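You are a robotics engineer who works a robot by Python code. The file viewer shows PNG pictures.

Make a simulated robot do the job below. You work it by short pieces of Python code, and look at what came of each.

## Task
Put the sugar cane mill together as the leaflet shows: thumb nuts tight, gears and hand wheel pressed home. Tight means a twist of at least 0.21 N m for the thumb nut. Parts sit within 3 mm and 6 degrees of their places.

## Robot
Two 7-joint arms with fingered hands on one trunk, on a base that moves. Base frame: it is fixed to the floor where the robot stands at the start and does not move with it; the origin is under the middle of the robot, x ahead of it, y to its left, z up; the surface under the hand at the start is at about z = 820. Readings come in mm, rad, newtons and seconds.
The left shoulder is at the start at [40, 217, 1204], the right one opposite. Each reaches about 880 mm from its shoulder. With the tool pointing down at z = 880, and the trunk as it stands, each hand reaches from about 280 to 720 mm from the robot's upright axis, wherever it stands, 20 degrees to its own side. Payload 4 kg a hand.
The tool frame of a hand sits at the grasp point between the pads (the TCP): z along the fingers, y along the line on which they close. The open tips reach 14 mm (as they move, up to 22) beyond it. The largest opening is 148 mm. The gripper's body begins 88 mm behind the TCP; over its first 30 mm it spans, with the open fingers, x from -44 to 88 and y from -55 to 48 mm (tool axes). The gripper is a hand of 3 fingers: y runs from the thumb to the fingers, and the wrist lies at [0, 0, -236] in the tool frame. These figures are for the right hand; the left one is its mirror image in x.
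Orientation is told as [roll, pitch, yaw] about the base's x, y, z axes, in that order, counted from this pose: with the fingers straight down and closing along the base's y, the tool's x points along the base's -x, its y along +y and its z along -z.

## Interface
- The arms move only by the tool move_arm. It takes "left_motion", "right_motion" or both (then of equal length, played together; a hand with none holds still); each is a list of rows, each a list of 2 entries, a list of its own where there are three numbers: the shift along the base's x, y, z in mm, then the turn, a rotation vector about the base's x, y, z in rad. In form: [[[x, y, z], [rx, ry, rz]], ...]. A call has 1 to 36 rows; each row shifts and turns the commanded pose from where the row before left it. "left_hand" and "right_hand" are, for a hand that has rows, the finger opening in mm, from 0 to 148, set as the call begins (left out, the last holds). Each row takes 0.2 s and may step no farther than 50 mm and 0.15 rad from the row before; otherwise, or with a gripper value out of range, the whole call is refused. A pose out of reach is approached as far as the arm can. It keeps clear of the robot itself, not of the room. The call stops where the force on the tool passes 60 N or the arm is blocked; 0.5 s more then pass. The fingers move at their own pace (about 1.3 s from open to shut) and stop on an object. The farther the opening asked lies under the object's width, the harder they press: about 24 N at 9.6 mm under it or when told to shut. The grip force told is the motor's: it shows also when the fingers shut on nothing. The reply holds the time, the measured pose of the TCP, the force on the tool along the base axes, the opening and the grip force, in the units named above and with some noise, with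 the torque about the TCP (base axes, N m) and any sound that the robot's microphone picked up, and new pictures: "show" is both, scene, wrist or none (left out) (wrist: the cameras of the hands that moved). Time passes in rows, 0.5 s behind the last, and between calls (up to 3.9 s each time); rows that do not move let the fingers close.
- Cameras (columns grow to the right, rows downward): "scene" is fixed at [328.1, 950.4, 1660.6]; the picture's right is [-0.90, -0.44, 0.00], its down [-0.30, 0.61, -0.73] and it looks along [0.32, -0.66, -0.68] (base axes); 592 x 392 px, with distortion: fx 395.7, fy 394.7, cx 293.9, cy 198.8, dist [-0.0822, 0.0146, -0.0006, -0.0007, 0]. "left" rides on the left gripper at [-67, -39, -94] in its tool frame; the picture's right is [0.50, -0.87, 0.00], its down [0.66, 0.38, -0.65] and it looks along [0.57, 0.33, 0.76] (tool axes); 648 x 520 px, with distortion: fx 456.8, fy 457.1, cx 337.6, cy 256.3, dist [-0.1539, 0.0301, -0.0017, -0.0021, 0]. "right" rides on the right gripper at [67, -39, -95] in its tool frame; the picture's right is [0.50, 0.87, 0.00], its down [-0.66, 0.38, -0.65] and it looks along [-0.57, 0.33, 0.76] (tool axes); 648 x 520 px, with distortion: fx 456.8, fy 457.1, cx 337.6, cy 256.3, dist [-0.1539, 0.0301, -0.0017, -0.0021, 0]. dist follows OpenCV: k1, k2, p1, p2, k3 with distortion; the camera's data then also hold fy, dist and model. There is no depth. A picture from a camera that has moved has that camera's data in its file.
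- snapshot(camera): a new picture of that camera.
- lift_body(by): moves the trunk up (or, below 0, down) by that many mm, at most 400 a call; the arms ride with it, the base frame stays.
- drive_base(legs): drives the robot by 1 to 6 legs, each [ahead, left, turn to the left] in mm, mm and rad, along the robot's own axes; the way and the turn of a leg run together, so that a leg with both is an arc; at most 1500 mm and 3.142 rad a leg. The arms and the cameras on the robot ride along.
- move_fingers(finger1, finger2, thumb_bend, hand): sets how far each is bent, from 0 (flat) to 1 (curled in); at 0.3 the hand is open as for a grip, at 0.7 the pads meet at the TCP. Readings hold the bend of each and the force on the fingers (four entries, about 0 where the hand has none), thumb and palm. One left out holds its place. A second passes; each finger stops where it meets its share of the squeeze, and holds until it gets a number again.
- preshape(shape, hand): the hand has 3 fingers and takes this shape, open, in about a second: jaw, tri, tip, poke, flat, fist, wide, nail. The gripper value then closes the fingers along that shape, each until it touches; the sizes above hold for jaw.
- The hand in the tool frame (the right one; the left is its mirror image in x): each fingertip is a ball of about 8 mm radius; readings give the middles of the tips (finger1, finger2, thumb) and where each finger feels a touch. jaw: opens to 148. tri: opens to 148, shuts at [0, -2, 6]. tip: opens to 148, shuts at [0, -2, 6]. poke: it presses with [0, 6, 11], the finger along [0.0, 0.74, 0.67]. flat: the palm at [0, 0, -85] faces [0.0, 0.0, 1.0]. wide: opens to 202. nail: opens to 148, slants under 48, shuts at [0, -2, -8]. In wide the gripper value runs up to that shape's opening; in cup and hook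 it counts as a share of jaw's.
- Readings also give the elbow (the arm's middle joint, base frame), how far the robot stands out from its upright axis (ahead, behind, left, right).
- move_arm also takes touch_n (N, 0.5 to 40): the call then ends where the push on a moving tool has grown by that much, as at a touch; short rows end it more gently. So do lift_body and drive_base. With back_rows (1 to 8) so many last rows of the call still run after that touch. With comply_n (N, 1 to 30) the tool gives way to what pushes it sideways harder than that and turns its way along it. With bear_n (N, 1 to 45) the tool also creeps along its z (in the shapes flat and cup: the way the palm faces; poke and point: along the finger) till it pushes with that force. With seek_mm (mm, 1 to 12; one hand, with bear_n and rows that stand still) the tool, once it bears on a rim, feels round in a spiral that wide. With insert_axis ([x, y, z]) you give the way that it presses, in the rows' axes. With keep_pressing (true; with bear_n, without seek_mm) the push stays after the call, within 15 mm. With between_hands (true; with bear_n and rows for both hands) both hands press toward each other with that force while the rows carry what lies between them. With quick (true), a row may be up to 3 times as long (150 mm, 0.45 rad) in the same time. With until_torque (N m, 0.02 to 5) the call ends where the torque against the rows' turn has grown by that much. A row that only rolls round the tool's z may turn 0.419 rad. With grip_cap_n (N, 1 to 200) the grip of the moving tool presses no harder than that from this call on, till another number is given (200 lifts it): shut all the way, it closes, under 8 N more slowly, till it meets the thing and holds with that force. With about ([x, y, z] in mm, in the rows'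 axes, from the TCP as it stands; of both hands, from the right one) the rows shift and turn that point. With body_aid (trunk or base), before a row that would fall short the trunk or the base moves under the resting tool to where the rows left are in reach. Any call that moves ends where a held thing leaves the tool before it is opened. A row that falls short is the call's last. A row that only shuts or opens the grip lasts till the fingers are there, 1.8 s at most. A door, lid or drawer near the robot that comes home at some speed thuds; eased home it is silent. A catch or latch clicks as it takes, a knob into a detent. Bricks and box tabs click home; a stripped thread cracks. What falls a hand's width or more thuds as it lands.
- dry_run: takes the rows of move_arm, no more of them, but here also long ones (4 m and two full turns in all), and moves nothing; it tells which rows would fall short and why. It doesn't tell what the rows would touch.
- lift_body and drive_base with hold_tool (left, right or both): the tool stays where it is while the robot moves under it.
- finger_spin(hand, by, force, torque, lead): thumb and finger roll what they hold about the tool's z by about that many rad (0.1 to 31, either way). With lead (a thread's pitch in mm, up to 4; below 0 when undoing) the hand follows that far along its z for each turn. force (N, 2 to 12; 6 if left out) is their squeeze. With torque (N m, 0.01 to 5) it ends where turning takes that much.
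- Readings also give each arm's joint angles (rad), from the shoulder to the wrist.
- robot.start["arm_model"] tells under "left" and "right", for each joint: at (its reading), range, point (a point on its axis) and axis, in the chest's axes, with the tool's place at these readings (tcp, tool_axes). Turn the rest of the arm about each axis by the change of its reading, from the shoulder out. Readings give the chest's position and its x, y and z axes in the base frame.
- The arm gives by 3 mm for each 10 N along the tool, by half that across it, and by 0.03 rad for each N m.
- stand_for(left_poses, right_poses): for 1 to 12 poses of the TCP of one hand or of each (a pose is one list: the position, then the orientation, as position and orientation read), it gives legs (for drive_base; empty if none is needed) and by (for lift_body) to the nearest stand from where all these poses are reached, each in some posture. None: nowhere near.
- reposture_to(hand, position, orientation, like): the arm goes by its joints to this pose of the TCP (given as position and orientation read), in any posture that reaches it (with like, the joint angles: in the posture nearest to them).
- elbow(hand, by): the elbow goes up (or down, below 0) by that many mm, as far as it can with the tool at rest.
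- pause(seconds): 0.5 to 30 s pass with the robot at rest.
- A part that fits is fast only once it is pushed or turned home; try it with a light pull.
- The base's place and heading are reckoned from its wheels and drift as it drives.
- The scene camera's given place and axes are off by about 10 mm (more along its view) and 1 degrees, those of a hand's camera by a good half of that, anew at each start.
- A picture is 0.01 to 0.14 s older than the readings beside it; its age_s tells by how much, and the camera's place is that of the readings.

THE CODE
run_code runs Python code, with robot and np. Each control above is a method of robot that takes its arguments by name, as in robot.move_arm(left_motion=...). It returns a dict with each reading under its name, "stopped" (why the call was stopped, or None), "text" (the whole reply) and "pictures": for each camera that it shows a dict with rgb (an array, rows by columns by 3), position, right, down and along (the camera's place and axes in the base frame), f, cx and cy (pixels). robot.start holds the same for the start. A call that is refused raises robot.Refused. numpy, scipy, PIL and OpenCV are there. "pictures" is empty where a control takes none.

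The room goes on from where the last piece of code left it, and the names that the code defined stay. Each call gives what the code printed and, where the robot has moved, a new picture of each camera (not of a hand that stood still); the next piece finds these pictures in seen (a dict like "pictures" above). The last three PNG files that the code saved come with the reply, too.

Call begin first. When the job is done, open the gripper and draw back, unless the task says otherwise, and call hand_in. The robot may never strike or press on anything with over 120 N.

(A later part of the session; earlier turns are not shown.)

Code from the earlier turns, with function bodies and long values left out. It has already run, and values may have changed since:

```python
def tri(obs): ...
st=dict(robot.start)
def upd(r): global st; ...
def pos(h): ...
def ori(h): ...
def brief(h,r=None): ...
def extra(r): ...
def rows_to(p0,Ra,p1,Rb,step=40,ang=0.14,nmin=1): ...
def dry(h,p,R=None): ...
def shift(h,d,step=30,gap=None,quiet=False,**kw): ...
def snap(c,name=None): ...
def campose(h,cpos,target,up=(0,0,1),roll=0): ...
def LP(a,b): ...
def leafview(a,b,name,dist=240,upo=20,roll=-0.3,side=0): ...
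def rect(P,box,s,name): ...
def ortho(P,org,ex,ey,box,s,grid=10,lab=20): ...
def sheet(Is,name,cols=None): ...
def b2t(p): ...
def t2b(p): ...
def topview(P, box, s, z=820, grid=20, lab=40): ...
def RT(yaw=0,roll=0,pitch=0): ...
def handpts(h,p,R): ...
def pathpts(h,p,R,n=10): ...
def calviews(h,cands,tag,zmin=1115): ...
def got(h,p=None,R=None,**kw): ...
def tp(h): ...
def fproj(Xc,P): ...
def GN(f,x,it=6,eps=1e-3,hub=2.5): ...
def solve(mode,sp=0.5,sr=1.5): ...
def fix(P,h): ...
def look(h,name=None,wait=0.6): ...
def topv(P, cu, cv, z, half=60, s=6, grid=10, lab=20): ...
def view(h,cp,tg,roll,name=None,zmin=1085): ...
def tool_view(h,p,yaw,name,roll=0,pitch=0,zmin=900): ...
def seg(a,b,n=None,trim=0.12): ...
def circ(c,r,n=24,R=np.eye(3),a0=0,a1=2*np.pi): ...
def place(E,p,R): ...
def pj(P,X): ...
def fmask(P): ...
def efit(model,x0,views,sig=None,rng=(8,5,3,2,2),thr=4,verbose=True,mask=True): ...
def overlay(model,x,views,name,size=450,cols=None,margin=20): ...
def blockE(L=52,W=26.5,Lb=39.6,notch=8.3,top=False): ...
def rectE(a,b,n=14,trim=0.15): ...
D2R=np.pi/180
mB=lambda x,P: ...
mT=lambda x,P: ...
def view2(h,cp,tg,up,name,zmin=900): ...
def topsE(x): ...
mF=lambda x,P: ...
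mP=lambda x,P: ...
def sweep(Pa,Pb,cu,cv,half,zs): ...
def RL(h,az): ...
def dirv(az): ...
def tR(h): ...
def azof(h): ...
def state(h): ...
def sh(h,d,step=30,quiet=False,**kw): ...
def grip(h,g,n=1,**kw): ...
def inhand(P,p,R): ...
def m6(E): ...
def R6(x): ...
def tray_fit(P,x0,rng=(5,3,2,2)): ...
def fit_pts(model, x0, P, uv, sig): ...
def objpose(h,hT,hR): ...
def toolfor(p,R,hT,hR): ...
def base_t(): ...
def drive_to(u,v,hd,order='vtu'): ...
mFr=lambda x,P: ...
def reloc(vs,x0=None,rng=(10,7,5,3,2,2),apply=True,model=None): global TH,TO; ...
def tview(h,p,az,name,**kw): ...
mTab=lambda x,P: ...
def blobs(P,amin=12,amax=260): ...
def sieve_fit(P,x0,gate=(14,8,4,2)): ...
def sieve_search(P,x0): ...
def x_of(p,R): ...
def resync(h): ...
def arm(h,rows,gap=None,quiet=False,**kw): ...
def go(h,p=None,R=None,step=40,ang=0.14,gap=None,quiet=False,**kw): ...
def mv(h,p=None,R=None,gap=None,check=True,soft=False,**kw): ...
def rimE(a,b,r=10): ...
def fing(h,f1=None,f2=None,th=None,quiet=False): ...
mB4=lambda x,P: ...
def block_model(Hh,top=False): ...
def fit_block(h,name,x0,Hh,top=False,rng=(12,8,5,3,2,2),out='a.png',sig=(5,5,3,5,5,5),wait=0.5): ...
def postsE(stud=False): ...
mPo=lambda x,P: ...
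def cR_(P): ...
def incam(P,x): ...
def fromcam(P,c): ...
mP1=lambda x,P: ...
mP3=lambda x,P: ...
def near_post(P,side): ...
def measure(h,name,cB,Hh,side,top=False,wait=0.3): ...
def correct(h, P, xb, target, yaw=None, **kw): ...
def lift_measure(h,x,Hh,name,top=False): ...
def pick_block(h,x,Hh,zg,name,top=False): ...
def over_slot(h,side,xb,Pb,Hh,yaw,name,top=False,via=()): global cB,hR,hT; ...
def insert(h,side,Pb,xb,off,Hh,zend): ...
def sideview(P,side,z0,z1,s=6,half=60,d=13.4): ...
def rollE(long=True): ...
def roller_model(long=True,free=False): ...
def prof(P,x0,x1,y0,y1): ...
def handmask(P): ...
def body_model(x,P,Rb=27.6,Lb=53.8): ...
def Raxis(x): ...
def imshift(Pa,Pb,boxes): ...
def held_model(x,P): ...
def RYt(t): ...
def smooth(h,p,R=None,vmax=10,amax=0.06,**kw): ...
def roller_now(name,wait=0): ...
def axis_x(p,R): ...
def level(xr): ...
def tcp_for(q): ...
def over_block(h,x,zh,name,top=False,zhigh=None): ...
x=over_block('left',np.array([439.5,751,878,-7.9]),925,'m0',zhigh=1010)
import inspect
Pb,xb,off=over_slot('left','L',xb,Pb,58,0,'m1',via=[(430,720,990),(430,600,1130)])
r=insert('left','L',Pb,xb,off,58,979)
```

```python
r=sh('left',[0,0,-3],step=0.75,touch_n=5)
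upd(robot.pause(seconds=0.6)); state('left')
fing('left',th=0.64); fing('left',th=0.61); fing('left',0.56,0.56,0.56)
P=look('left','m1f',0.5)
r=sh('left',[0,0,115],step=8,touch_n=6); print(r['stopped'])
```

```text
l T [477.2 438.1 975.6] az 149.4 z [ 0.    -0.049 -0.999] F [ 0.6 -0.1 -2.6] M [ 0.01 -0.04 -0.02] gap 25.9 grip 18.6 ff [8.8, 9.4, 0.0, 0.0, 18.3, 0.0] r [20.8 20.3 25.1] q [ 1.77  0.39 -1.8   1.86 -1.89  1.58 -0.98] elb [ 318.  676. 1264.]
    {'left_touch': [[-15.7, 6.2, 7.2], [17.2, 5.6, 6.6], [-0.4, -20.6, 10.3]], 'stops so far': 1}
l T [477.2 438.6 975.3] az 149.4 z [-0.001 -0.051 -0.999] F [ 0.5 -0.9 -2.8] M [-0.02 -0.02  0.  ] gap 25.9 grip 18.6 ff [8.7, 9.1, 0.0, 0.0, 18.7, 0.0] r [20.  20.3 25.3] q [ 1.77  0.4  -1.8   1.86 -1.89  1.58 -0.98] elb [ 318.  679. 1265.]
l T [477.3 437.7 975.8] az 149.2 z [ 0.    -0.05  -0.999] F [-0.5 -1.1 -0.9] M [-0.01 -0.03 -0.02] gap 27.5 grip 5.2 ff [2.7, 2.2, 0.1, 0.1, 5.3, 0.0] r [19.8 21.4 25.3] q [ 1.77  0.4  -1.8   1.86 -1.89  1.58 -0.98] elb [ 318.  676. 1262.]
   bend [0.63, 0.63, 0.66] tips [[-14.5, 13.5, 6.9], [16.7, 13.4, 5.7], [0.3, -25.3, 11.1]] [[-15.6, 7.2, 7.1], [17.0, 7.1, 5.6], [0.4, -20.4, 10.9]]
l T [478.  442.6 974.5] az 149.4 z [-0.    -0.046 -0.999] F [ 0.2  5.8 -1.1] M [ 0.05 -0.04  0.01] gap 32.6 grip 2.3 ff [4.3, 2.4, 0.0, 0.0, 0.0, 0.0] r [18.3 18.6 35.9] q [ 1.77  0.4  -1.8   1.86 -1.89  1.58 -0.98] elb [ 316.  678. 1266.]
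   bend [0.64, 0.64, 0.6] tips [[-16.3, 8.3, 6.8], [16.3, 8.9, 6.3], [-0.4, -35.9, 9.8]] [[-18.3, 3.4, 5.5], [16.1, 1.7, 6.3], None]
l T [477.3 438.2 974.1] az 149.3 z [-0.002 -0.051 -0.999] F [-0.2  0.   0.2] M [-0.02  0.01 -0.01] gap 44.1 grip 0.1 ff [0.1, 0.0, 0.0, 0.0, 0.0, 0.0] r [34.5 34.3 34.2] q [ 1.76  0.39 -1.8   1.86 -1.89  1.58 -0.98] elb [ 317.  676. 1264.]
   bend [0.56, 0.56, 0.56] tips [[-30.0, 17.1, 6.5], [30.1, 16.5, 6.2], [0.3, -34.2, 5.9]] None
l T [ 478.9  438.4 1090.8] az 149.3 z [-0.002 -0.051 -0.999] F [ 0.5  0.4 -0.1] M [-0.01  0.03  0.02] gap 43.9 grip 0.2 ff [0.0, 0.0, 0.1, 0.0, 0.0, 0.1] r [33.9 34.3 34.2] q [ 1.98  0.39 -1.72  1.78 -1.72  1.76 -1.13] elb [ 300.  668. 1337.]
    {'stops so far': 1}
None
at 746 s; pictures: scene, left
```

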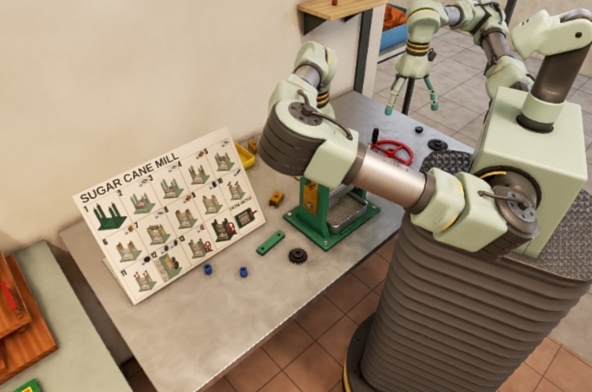

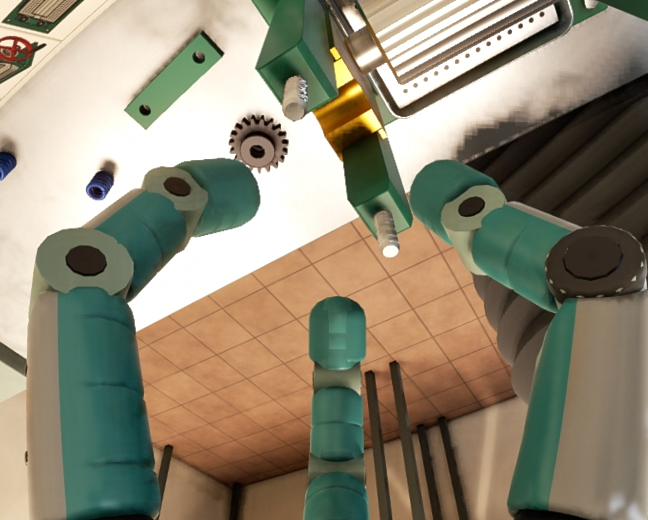

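```python
mv('left',(480,570,1110),RT(0),gap=148,step=30)
mv('left',(480,570,1010),RL('left',-90),step=30,ang=0.14); P=look('left','m1s',0.8)
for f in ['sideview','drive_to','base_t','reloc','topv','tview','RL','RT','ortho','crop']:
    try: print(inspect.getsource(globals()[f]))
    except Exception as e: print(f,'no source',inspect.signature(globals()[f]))
```

```text
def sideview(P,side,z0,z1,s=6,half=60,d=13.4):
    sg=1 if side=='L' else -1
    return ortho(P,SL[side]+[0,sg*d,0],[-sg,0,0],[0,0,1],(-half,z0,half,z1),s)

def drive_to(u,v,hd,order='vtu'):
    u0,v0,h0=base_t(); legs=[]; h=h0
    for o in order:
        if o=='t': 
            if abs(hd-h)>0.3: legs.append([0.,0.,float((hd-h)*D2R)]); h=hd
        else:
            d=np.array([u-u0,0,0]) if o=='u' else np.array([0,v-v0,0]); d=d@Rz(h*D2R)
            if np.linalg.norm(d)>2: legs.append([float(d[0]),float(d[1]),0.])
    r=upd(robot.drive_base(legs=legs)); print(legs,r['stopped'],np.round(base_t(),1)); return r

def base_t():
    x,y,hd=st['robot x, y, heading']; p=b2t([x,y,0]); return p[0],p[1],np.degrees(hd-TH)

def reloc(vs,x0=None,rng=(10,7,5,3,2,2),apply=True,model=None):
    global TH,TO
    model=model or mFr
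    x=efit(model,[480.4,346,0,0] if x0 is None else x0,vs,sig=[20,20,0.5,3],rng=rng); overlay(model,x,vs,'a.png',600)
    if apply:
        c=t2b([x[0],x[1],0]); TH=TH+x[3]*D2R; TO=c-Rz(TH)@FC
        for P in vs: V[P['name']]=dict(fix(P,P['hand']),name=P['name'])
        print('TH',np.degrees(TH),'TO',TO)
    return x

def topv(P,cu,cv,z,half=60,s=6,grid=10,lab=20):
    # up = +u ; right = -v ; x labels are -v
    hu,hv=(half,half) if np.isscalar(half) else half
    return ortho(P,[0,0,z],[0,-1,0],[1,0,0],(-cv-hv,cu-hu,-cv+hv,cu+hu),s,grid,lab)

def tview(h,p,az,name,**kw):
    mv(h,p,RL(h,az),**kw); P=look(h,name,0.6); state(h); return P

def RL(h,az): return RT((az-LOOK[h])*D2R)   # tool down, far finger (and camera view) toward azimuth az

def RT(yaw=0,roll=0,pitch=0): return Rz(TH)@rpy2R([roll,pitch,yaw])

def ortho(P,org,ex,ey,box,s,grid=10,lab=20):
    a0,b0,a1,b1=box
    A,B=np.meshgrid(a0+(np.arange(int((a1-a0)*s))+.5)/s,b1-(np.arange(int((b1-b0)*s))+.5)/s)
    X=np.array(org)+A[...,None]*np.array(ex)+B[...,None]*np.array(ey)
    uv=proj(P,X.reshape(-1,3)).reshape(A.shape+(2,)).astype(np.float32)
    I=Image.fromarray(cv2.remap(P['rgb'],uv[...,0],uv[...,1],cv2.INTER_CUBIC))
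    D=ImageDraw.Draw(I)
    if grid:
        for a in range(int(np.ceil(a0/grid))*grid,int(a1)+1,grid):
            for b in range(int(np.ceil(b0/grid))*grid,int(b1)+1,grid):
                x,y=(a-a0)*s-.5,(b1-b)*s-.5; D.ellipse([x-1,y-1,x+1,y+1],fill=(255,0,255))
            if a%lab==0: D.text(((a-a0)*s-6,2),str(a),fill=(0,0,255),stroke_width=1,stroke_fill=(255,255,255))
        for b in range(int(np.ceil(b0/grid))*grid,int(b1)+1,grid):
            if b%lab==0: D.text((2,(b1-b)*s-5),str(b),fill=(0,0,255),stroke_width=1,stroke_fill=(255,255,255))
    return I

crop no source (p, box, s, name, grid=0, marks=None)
at 752 s; pictures: scene, left
```

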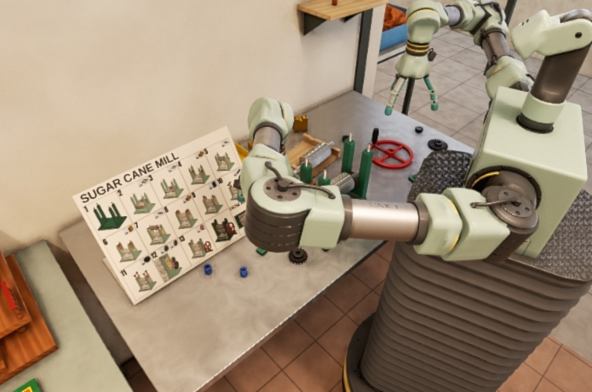

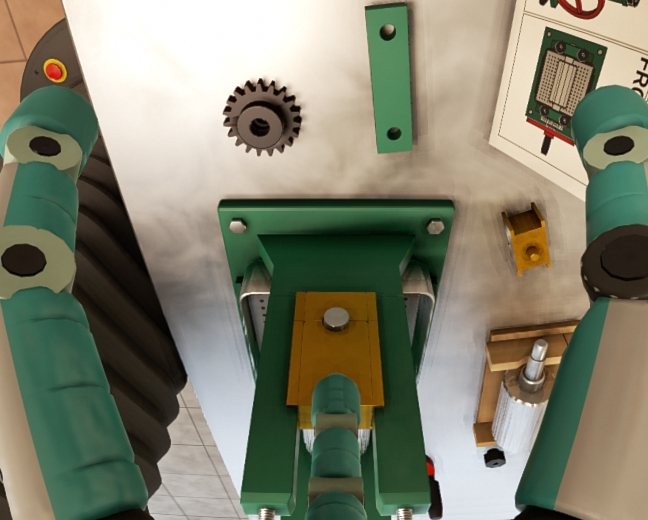

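```python
mv('left',(440,600,1130),RL('left',-150),step=35,ang=0.14); state('left')
mv('right',(560,60,1130),RL('right',60),step=35,ang=0.14); state('right')
print([k for k in st.keys()])
print({k:st[k] for k in st if 'stand' in k or 'chest' in k or 'robot' in k})
print(base_t())
```

```text
l T [ 438.6  599.1 1132.2] az -150.1 z [-0.003  0.002 -1.   ] F [-0.5  0.4 -0.6] M [0.   0.   0.01] gap 147.8 grip 0.1 ff [0.0, 0.0, 0.1, 0.0, 0.0, 0.1] r [81.9 81.9 81.9] q [ 2.1   0.73 -1.81  1.78 -1.81  1.97 -0.51] elb [ 199.  746. 1347.]
r T [ 562.    60.7 1128.3] az 60.0 z [-0.005  0.001 -1.   ] F [ 0.4 -0.1 -0.5] M [ 0.02 -0.    0.  ] gap 147.7 grip 0.1 ff [0.1, 0.0, 0.0, 0.0, 0.0, 0.0] r [81.6 82.1 81.8] q [ 2.17  1.1  -1.79  2.   -1.95  2.18  1.54] elb [ 445. -191. 1307.]
['stopped', 'text', 't', 'left_position', 'left_orientation', 'left_force', 'left_torque', 'left_finger_gap', 'left_grip_force', 'left_shape', 'left_bend', 'left_finger forces', 'left_fingertips', 'left_joint angles', 'left_elbow', 'right_position', 'right_orientation', 'right_force', 'right_torque', 'right_finger_gap', 'right_grip_force', 'right_shape', 'right_bend', 'right_finger forces', 'right_fingertips', 'right_joint angles', 'right_elbow', 'trunk travel left (down, up)', 'robot x, y, heading', 'stands out', 'chest position', 'chest axes', 'pictures', 'arm_model', "left joints allow a turn about the tool's z of", 'left_mean force', 'right_mean force', "right joints allow a turn about the tool's z of", 'left hand out of reach, approached as far as the arm can', 'left_touch', 'stopped in row 8 (left hand)', 'right_touch', 'stopped in row 7 (right hand)', 'heard', 'stopped in row 11 (left hand)', 'stops so far', 'stopped in leg 3', 'stopped in row 6 (right hand)', 'stopped in row 4 (right hand)', 'stopped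 in row 11 (right hand)', 'stopped in row 5 (right hand)']
{'robot x, y, heading': [158.0, 190.0, -0.037], 'stands out': [578.0, 276.0, 509.0, 601.0], 'chest position': [161.4, 188.5, 1202.0], 'chest axes': [[0.9994, -0.0331, -0.0042], [0.0331, 0.9995, 0.0005], [0.0041, -0.0007, 1.0]]}
(np.float64(73.84988259872486), np.float64(235.70351427862056), np.float64(20.015162108609427))
at 756 s; pictures: scene, right, left
```

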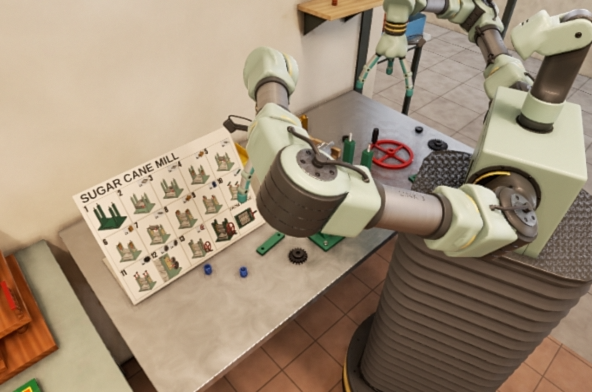

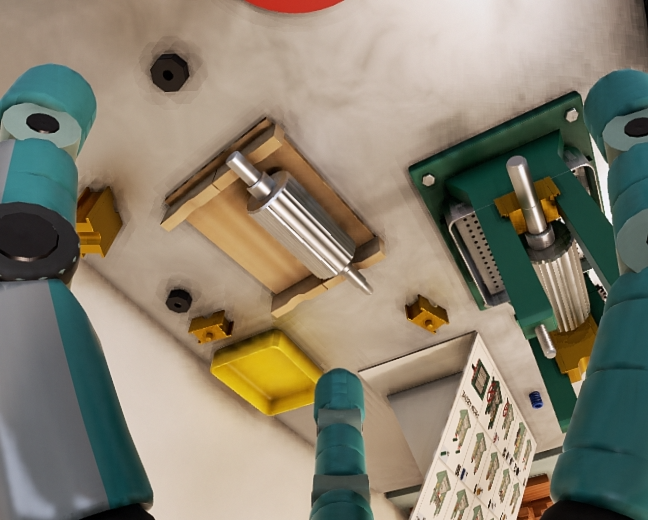

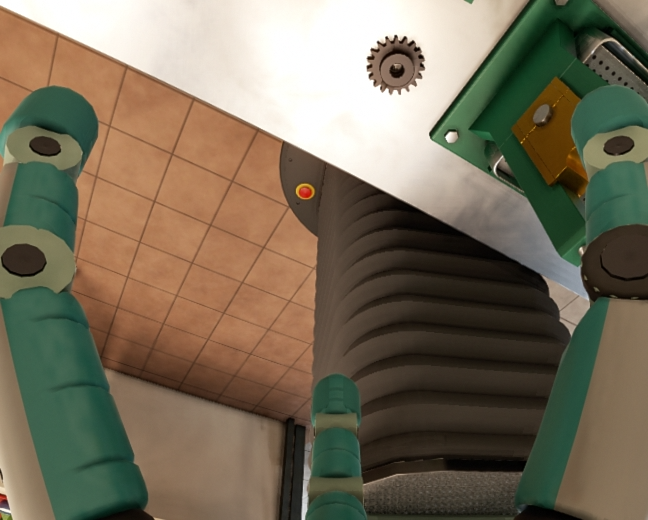

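```python
r=drive_to(25,235,20,order='u')
r=drive_to(25,235,88,order='t')
resync('left');resync('right'); state('left'); state('right')
```

```text
[[-45.89945127469299, 16.71979074603765, 0.0]] None [ 24.9 233.7  20.2]
[[0.0, 0.0, 1.1835592626393645]] None [ 26.4 235.9  88.1]
l T [-178.5  711.2 1129.8] az -81.8 z [-0.001  0.001 -1.   ] F [ 0.4 -0.2  0.5] M [-0.01 -0.03  0.  ] gap 147.8 grip 0.0 ff [0.0, 0.1, 0.0, 0.0, 0.1, 0.0] r [81.9 81.9 81.9] q [ 2.1   0.73 -1.8   1.78 -1.81  1.97 -0.5 ] elb [-404.  541. 1343.]
r T [ 367.6  621.9 1129.5] az 128.3 z [ 0.    -0.003 -1.   ] F [-0.2  0.5  0.6] M [-0.01  0.01 -0.02] gap 147.7 grip 0.1 ff [0.0, 0.0, 0.0, 0.0, 0.0, 0.0] r [81.6 82.1 81.8] q [ 2.17  1.1  -1.79  2.   -1.96  2.18  1.54] elb [ 558.  420. 1305.]
at 761 s; pictures: scene, right, left
```

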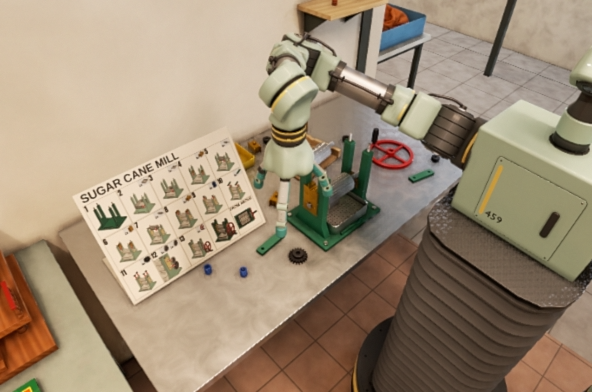

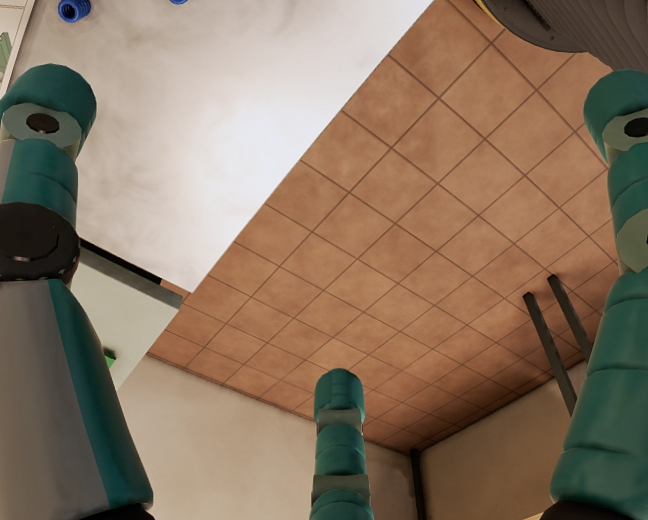

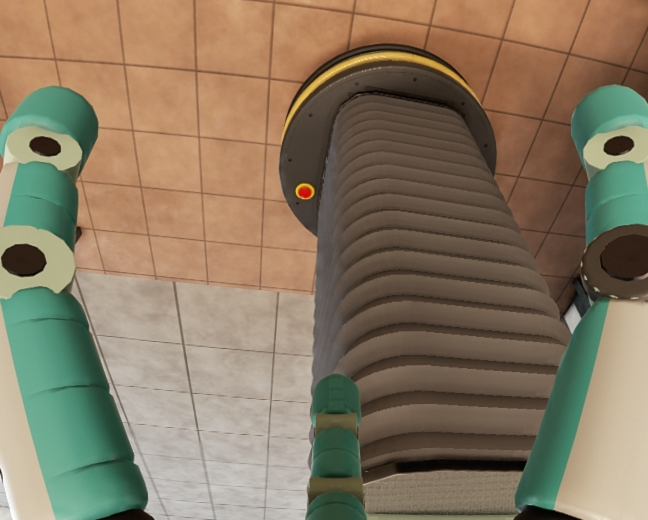

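```python
r=drive_to(85,160,88,order='vu')
resync('left');resync('right'); state('right')
for p,az in [((700,250,1130),60),((895,95,870),0),((905,305,835),0),((905,245,825),0),((520,130,830),0),((520,130,830),60)]:
    print(p,az,dry('right',t2b(p),RL('right',az))['text'][:300])
```

```text
[[-75.88833109590495, -2.4646449964749335, 0.0], [1.903285329066925, -58.60363152859373, 0.0]] None [ 83.1 159.1  88.3]
r T [ 426.1  547.3 1129.2] az 128.3 z [ 0.    -0.003 -1.   ] F [-0.1 -0.6 -0.1] M [ 0.01 -0.03  0.  ] gap 147.7 grip 0.0 ff [0.1, 0.0, 0.1, 0.0, 0.0, 0.0] r [81.6 82.1 81.8] q [ 2.17  1.1  -1.79  2.   -1.96  2.18  1.54] elb [ 621.  346. 1306.]
(700, 250, 1130) 60 right hand would fall short: row 4, 5, 6, 7 (row 4: joint 6 at its end (1 is at the shoulder); short by 57.0 mm and 0.175 rad; another posture of the arm reaches the last pose; with body_aid the robot looks for a place from which the rows are in reach)
right fingertips at the last pose, as now bent 
(895, 95, 870) 0 every row is in reach
right fingertips at the last pose, as now bent (base frame): [[855.0, -170.0, 864.0], [942.0, -282.0, 864.0], [801.0, -302.0, 864.0]]
(905, 305, 835) 0 every row is in reach
right fingertips at the last pose, as now bent (base frame): [[944.0, 21.0, 829.0], [1031.0, -92.0, 829.0], [890.0, -111.0, 829.0]]
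(905, 245, 825) 0 every row is in reach
right fingertips at the last pose, as now bent (base frame): [[921.0, -36.0, 818.0], [1008.0, -148.0, 819.0], [867.0, -167.0, 818.0]]
(520, 130, 830) 0 right hand would fall short: row 5, 6, 7, 8, 9, 10, 11, 12 (row 5: joint 4 at its end (1 is at the shoulder); short by 38.0 mm and 0.157 rad; the last pose is in reach with the trunk moved by 50.0 mm; with body_aid the robot looks for a place from which the rows are in reach)
right fingertips at the
(520, 130, 830) 60 right hand would fall short: row 4, 5, 6, 7, 8, 9 (row 4: joint 4 at its end (1 is at the shoulder); short by 50.0 mm and 0.122 rad; the last pose is in reach with the trunk moved by 50.0 mm; with body_aid the robot looks for a place from which the rows are in reach)
right fingertips at the last pos
at 764 s; pictures: scene, right, left
```

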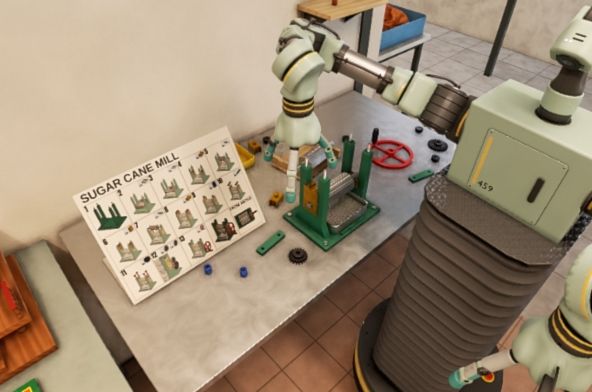

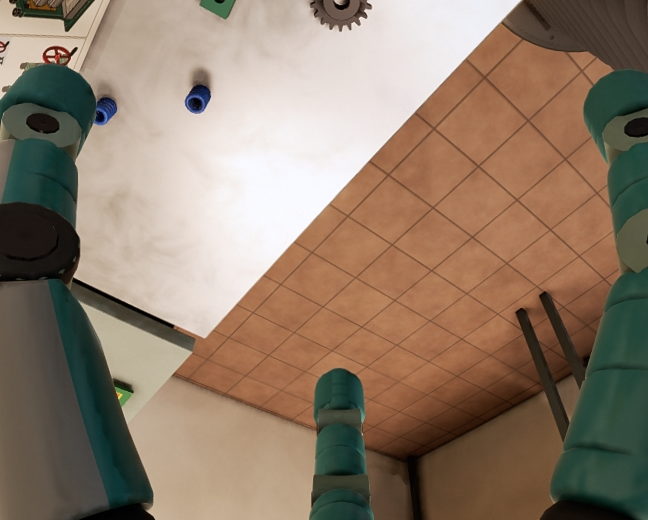

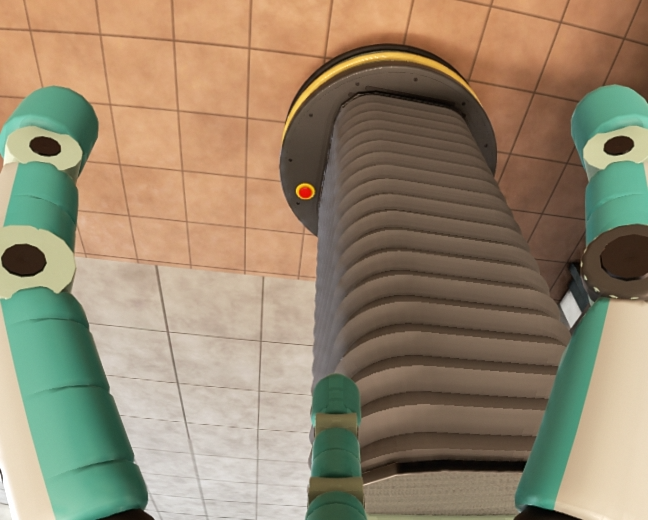

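```python
mv('right',(620,440,1130),RL('right',80),step=35,ang=0.14); state('right')
mv('right',(740,260,1100),RL('right',20),step=35,ang=0.14); state('right')
P=tview('right',(790,200,1020),0,'far1',step=30)
topv(P,800,200,820,(200,260),2.2,grid=20,lab=40).save('a.png')
```

```text
Traceback (most recent call last):
  File "code114", line 1, in <module>
    mv('right',(620,440,1130),RL('right',80),step=35,ang=0.14); state('right')
    ~~^^^^^^^^^^^^^^^^^^^^^^^^^^^^^^^^^^^^^^^^^^^^^^^^^^^^^^^^
  File "code55", line 36, in mv
    if 'every row' not in t: raise RuntimeError(t)
                             ^^^^^^^^^^^^^^^^^^^^^
RuntimeError: right hand would fall short: row 5 (row 5: joint 6 at its end (1 is at the shoulder); short by 18.0 mm and 0.07 rad; another posture of the arm reaches the last pose; with body_aid the robot looks for a place from which the rows are in reach)
right fingertips at the last pose, as now bent (base frame): [[659.0, 174.0, 1124.0], [785.0, 241.0, 1124.0], [779.0, 99.0, 1124.0]]
at 764 s; pictures: scene
```

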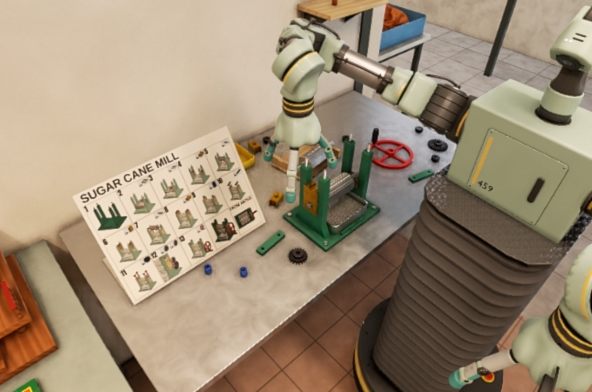

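```python
mv('right',(600,510,1110),RL('right',95),step=35,ang=0.14); state('right')
mv('right',(740,360,1100),RL('right',45),step=35,ang=0.14); state('right')
P=tview('right',(790,200,1020),0,'far1',step=30)
topv(P,800,200,820,(200,260),2.2,grid=20,lab=40).save('a.png')
```

```text
r T [ 603.5  508.9 1111.1] az 95.0 z [-0.009  0.001 -1.   ] F [-0.6 -0.1  0.1] M [-0.04  0.04 -0.02] gap 147.7 grip 0.0 ff [0.0, 0.0, 0.1, 0.0, 0.0, 0.0] r [81.6 82.1 81.8] q [ 2.32  1.42 -1.94  1.78 -2.33  2.45  1.4 ] elb [ 659.  249. 1250.]
r T [ 740.5  358.1 1099.3] az 45.0 z [-0.001  0.002 -1.   ] F [-0.3  0.1 -0.2] M [ 0.05 -0.01  0.02] gap 147.7 grip 0.0 ff [0.0, 0.0, 0.0, 0.1, 0.1, 0.1] r [81.6 82.1 81.8] q [ 1.65  1.83 -1.2   1.66 -2.7   2.7   1.53] elb [ 659.  114. 1214.]
r T [ 789.6  199.2 1019.8] az -0.1 z [ 0.004 -0.001 -1.   ] F [1.1 0.  0.7] M [-0.02  0.01  0.01] gap 147.7 grip 0.0 ff [0.0, 0.0, 0.0, 0.0, 0.1, 0.0] r [81.6 82.1 81.8] q [ 1.65  2.2  -1.4   1.63 -2.42  2.26  2.25] elb [ 607.   -8. 1193.]
at 772 s; pictures: scene, right, a.png
```

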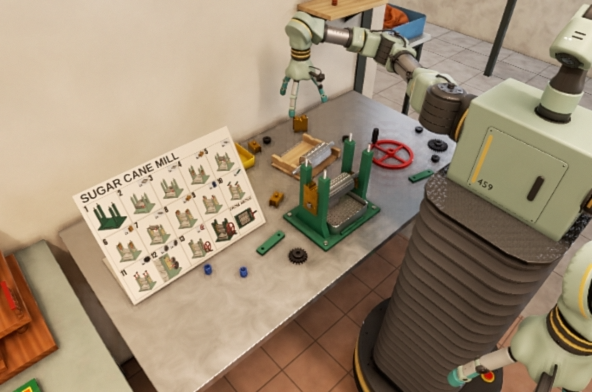

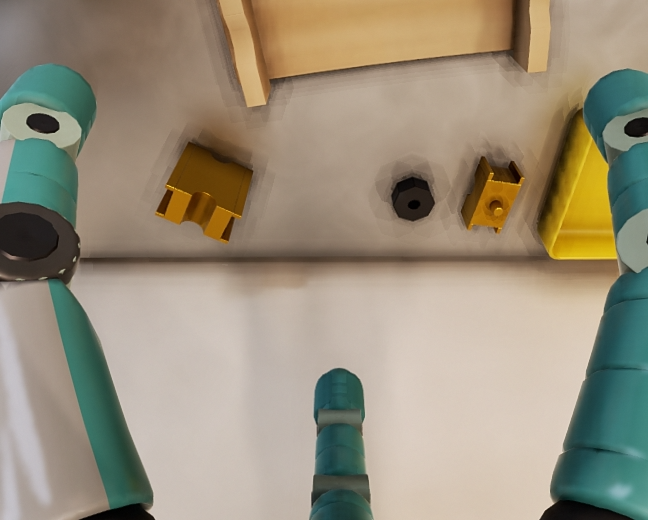

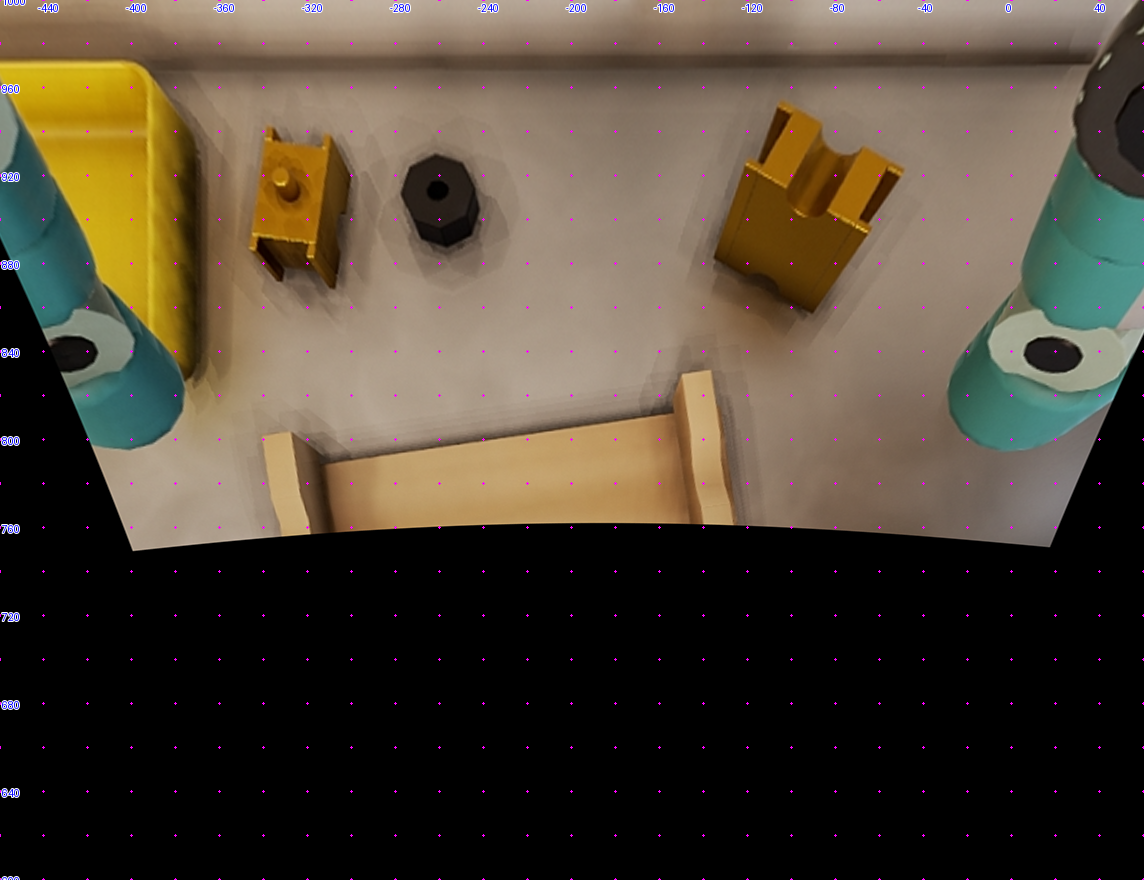

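```python
mv('right',(850,245,960),RL('right',55),gap=62,step=25,ang=0.14); state('right')
P1=look('right','n4a',0.6)
mv('right',(897,257,880),step=12,touch_n=5); state('right')
P2=look('right','n4b',0.6)
sheet([topv(P1,900,257,840,35,9),topv(P2,900,257,840,35,9)],'a.png')
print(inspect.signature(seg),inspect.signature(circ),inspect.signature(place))
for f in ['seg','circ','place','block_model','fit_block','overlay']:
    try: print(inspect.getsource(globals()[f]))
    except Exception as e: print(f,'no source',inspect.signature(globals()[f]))
```

```text
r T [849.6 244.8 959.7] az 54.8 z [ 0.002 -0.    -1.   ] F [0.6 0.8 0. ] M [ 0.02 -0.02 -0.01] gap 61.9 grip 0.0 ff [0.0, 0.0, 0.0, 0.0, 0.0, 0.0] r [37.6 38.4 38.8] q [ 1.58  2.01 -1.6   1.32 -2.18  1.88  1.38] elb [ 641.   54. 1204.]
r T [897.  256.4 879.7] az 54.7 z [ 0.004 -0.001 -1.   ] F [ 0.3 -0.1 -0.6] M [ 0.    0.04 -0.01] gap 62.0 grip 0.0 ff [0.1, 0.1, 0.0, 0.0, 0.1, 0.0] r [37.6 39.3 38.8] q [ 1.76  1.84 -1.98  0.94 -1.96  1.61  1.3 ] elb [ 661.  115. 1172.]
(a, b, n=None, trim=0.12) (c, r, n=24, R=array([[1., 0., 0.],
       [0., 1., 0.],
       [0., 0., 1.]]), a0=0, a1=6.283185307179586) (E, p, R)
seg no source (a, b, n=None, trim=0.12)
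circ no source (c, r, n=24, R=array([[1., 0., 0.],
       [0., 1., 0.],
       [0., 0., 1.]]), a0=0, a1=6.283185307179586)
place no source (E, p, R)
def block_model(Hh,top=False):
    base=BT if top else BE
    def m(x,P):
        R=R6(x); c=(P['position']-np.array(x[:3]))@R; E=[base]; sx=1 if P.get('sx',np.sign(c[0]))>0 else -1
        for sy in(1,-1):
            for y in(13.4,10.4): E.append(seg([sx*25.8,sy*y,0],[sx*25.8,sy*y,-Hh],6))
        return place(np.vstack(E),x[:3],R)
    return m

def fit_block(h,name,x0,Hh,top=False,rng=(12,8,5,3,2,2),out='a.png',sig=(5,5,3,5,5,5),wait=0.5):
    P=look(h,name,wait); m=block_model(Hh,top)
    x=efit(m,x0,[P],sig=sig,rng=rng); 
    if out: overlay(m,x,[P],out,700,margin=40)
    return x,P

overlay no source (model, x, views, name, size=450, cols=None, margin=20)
at 779 s; pictures: scene, right, a.png
```

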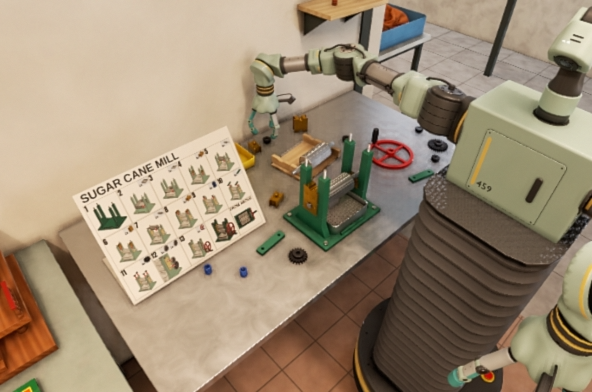

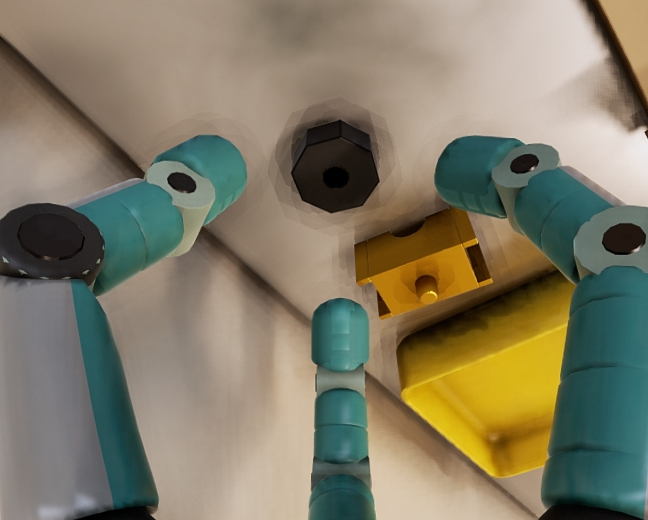

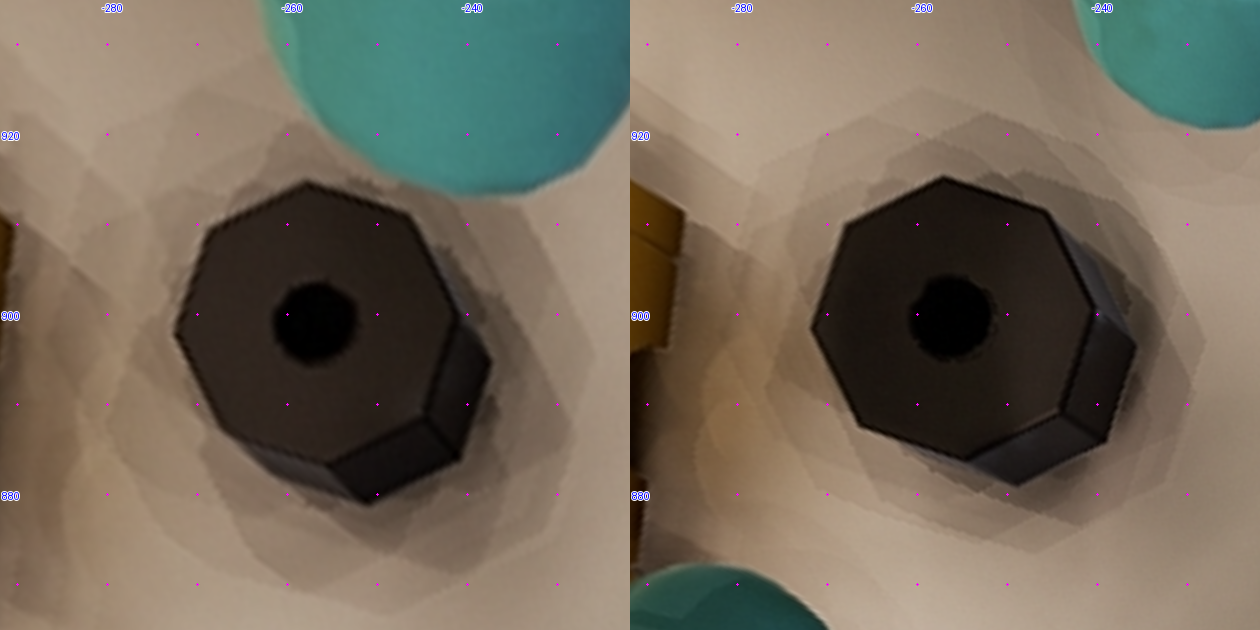

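```python
mv('right',(899.4,256.5,860),gap=50,step=8,touch_n=4)
r=mv('right',(899.4,256.5,839),step=3,touch_n=3,soft=True); state('right'); print(r['stopped'])
r=grip('right',0,3,grip_cap_n=10); state('right'); print(st['right_fingertips'])
sh('right',[0,0,20],step=5); P=look('right','n4c',0.5)
for p in [(660,-130,900),(600,120,900)]: print(dry('right',t2b(p),RL('right',20))['text'][:200])
```

```text
r T [898.6 257.1 838.8] az 54.7 z [ 0.003 -0.004 -1.   ] F [ 0.4 -0.  -0.5] M [-0.   -0.04 -0.04] gap 47.6 grip 0.0 ff [0.0, 0.2, 0.1, 0.0, 0.1, 0.2] r [33.9 32.7 32.8] q [ 1.87  1.8  -2.25  0.87 -1.79  1.46  1.32] elb [ 663.  131. 1166.]
None
r T [898.6 256.  838.1] az 54.9 z [ 0.004  0.001 -1.   ] F [-0.2 -0.2 -0.1] M [-0.02 -0.02  0.03] gap 25.2 grip 10.4 ff [9.2, 9.5, 0.0, 0.0, 10.3, 0.1] r [21.  21.  19.4] q [ 1.88  1.8  -2.26  0.86 -1.78  1.45  1.31] elb [ 659.  132. 1165.]
    {'left_mean force': [-0.09, 0.28, 0.08], 'right_mean force': [0.23, -0.25, 0.16], 'right_touch': [[14.1, 7.8, 6.1], [-13.9, 6.9, 5.6], [-0.4, -15.0, 5.5]], 'stops so far': 1}
r T [898.6 256.  838.1] az 54.9 z [ 0.004  0.001 -1.   ] F [-0.2 -0.2 -0.1] M [-0.02 -0.02  0.03] gap 25.2 grip 10.4 ff [9.2, 9.5, 0.0, 0.0, 10.3, 0.1] r [21.  21.  19.4] q [ 1.88  1.8  -2.26  0.86 -1.78  1.45  1.31] elb [ 659.  132. 1165.]
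[[18.1, 10.6, 5.7], [-17.8, 11.1, 6.8], [-0.2, -19.4, 5.9]]
r T [898.4 254.6 858.3] az 54.9 z [ 0.004  0.001 -1.   ] F [-0.4  0.7 -1.1] M [-0.02 -0.01  0.02] gap 25.2 grip 10.2 ff [8.9, 8.8, 0.2, 0.0, 10.3, 0.1] r [20.8 20.7 19.4] q [ 1.8   1.82 -2.11  0.9  -1.86  1.52  1.31] elb [ 662.  124. 1170.]
    {'right_touch': [[14.5, 6.2, 6.0], [-14.2, 5.7, 5.8], [0.0, -15.4, 5.5]], 'stops so far': 1}
every row is in reach
right fingertips at the last pose, as now bent (base frame): [[555.0, -350.0, 895.0], [585.0, -369.0, 895.0], [554.0, -385.0, 895.0]]
every row is in reach
right fingertips at the last pose, as now bent (base frame): [[593.0, -95.0, 895.0], [624.0, -114.0, 895.0], [592.0, -130.0, 895.0]]
at 786 s; pictures: scene, right
```

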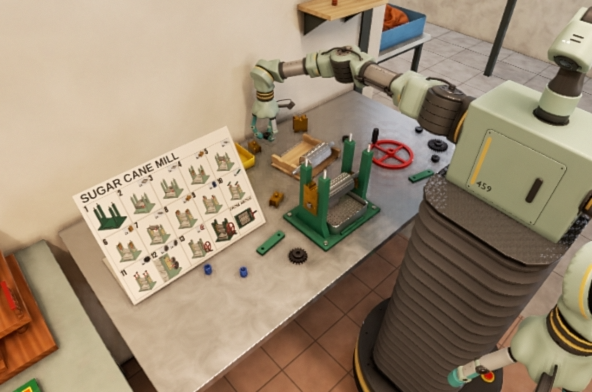

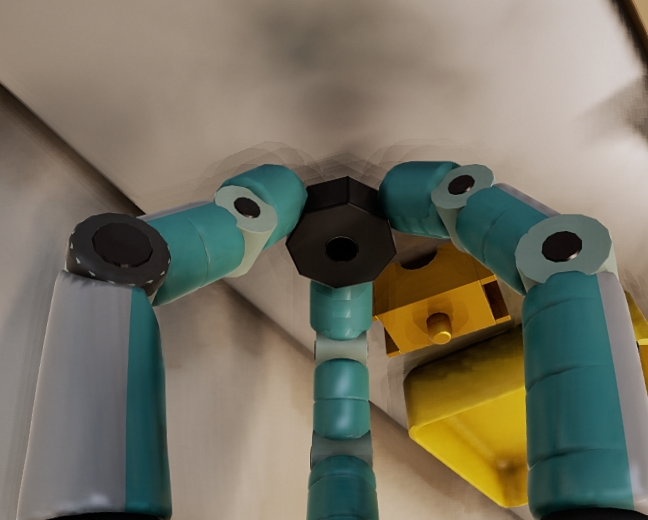

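```python
mv('right',(860,240,960),step=25)
mv('right',(740,20,980),RL('right',20),step=35,ang=0.12); state('right')
mv('right',(660,-150,960),step=35); state('right')
P=look('right','st1',0.5)
topv(P,720,-120,820,(150,180),3,grid=20,lab=40).save('a.png')
```

```text
r T [739.2  21.8 979.2] az 20.1 z [-0.005 -0.    -1.   ] F [-0.1  0.3  0. ] M [0. 0. 0.] gap 24.9 grip 10.1 ff [8.5, 8.5, 0.0, 0.0, 11.5, 0.1] r [20.8 20.7 19.4] q [ 0.18  2.31 -2.1   1.72  0.18  0.74  0.87] elb [ 586.  130. 1422.]
r T [ 659.  -150.   961.8] az 20.1 z [-0.005 -0.002 -1.   ] F [ 0.  -0.5  0. ] M [-0.01 -0.   -0.02] gap 25.2 grip 10.0 ff [8.6, 8.2, 0.0, 0.1, 11.8, 0.0] r [20.8 20.7 19.4] q [ 0.71  2.5  -2.56  1.59 -0.15  0.74  0.76] elb [ 526.  -17. 1404.]
at 796 s; pictures: scene, right, a.png
```

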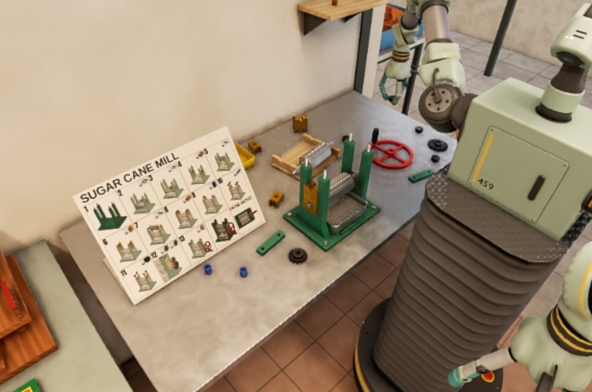

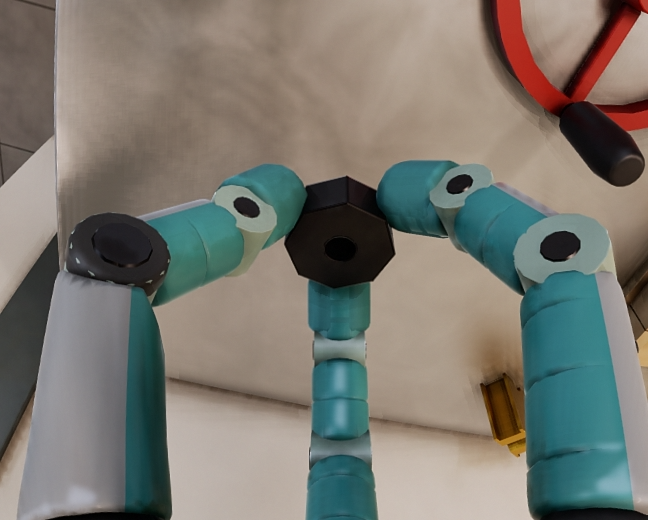

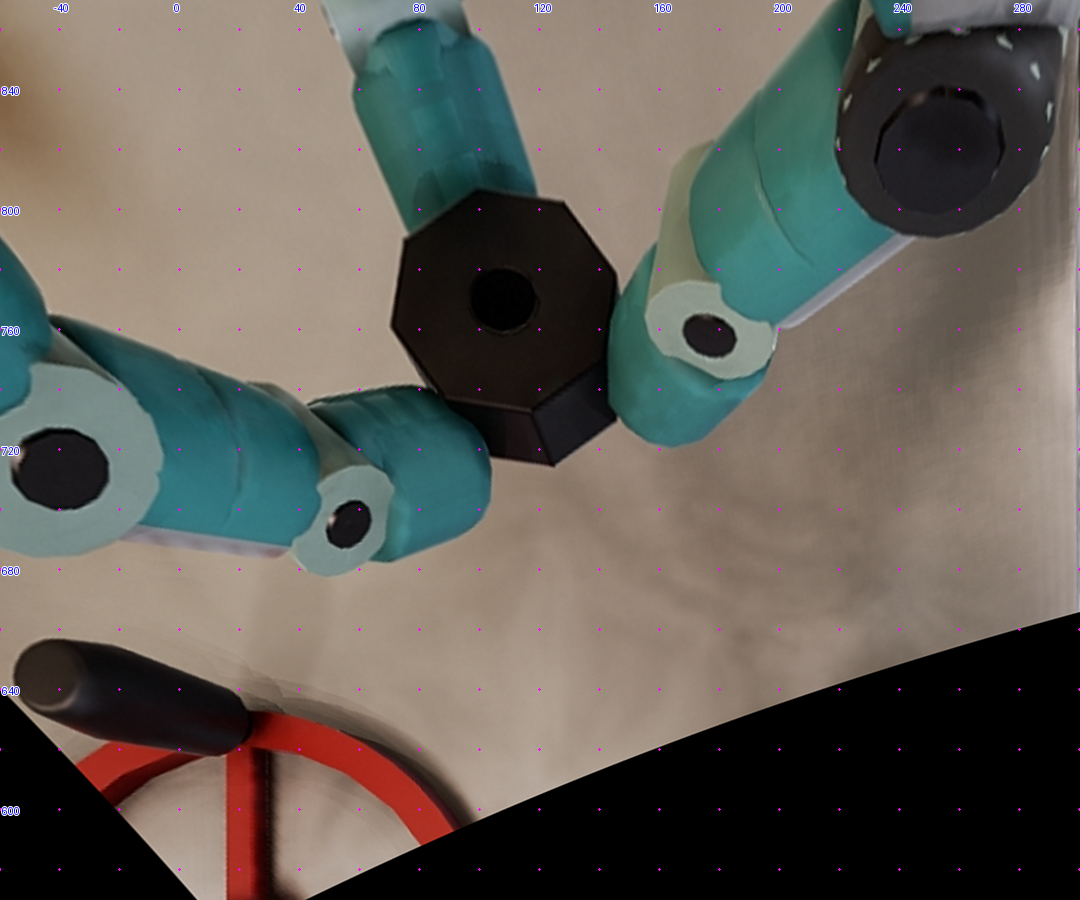

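```python
mv('right',(660,-160,852),step=20)
r=sh('right',[0,0,-16],step=2,touch_n=3); print(r['stopped'])
grip('right',52,3); state('right')
sh('right',[0,0,45],step=12); P=look('right','n4d',0.4)
topv(P,660,-160,840,35,9).save('b.png')
mv('right',(700,-100,980),step=30)
mv('right',(780,150,980),RT(-9*D2R),step=35); state('right')
x=over_block('right',[897,321,844,-9],900,'tB0',top=True,zhigh=970); print(x)
```

```text
r T [ 661.7 -158.7  840.8] az 20.2 z [-0.009 -0.005 -1.   ] F [ 0.3  0.4 -0.3] M [-0.01 -0.    0.01] gap 25.2 grip 10.2 ff [8.7, 7.6, 0.1, 0.0, 11.6, 0.1] r [20.8 20.7 19.4] q [ 1.16  2.56 -2.56  1.47 -0.84  0.65  1.31] elb [ 512.  -96. 1298.]
    {'right_touch': [[13.6, 6.2, 5.9], [-15.3, 5.8, 6.4], [-0.4, -14.9, 5.9]], 'right hand out of reach, approached as far as the arm can': 'row 7 (row 7: joint 2, 3 at its end (1 is at the shoulder); short by 3.0 mm and 0.0 rad)', 'stops so far': 1}
None
r T [ 661.5 -159.   841. ] az 20.1 z [-0.007 -0.004 -1.   ] F [-0.1 -0.2  0.4] M [-0.01  0.04  0.01] gap 50.5 grip 0.0 ff [0.1, 0.1, 0.1, 0.0, 0.1, 0.0] r [34.1 33.5 33.9] q [ 1.16  2.56 -2.56  1.47 -0.84  0.65  1.31] elb [ 509.  -96. 1303.]
    {'left_mean force': [-0.08, -0.01, 0.0], 'right_mean force': [0.1, 0.05, -0.33], 'stops so far': 1}
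r T [ 661.5 -159.   841. ] az 20.1 z [-0.007 -0.004 -1.   ] F [-0.1 -0.2  0.4] M [-0.01  0.04  0.01] gap 50.5 grip 0.0 ff [0.1, 0.1, 0.1, 0.0, 0.1, 0.0] r [34.1 33.5 33.9] q [ 1.16  2.56 -2.56  1.47 -0.84  0.65  1.31] elb [ 509.  -96. 1303.]
r T [ 660.6 -158.1  885.3] az 20.1 z [-0.006 -0.005 -1.   ] F [ 0.  -0.3  0.9] M [-0.02 -0.01 -0.01] gap 50.5 grip 0.1 ff [0.1, 0.0, 0.1, 0.1, 0.1, 0.0] r [34.1 33.5 33.9] q [ 1.02  2.56 -2.53  1.52 -0.67  0.67  1.18] elb [ 509.  -78. 1338.]
    {'stops so far': 1}
Traceback (most recent call last):
  File "code119", line 4, in <module>
    sh('right',[0,0,45],step=12); P=look('right','n4d',0.4)
                                    ~~~~^^^^^^^^^^^^^^^^^^^
  File "code20", line 17, in look
    if wait: upd(robot.pause(seconds=wait))
                 ~~~~~~~~~~~^^^^^^^^^^^^^^
Refused: 0.4 is not a number from 0.5 to 30
at 802 s; pictures: scene, right
```

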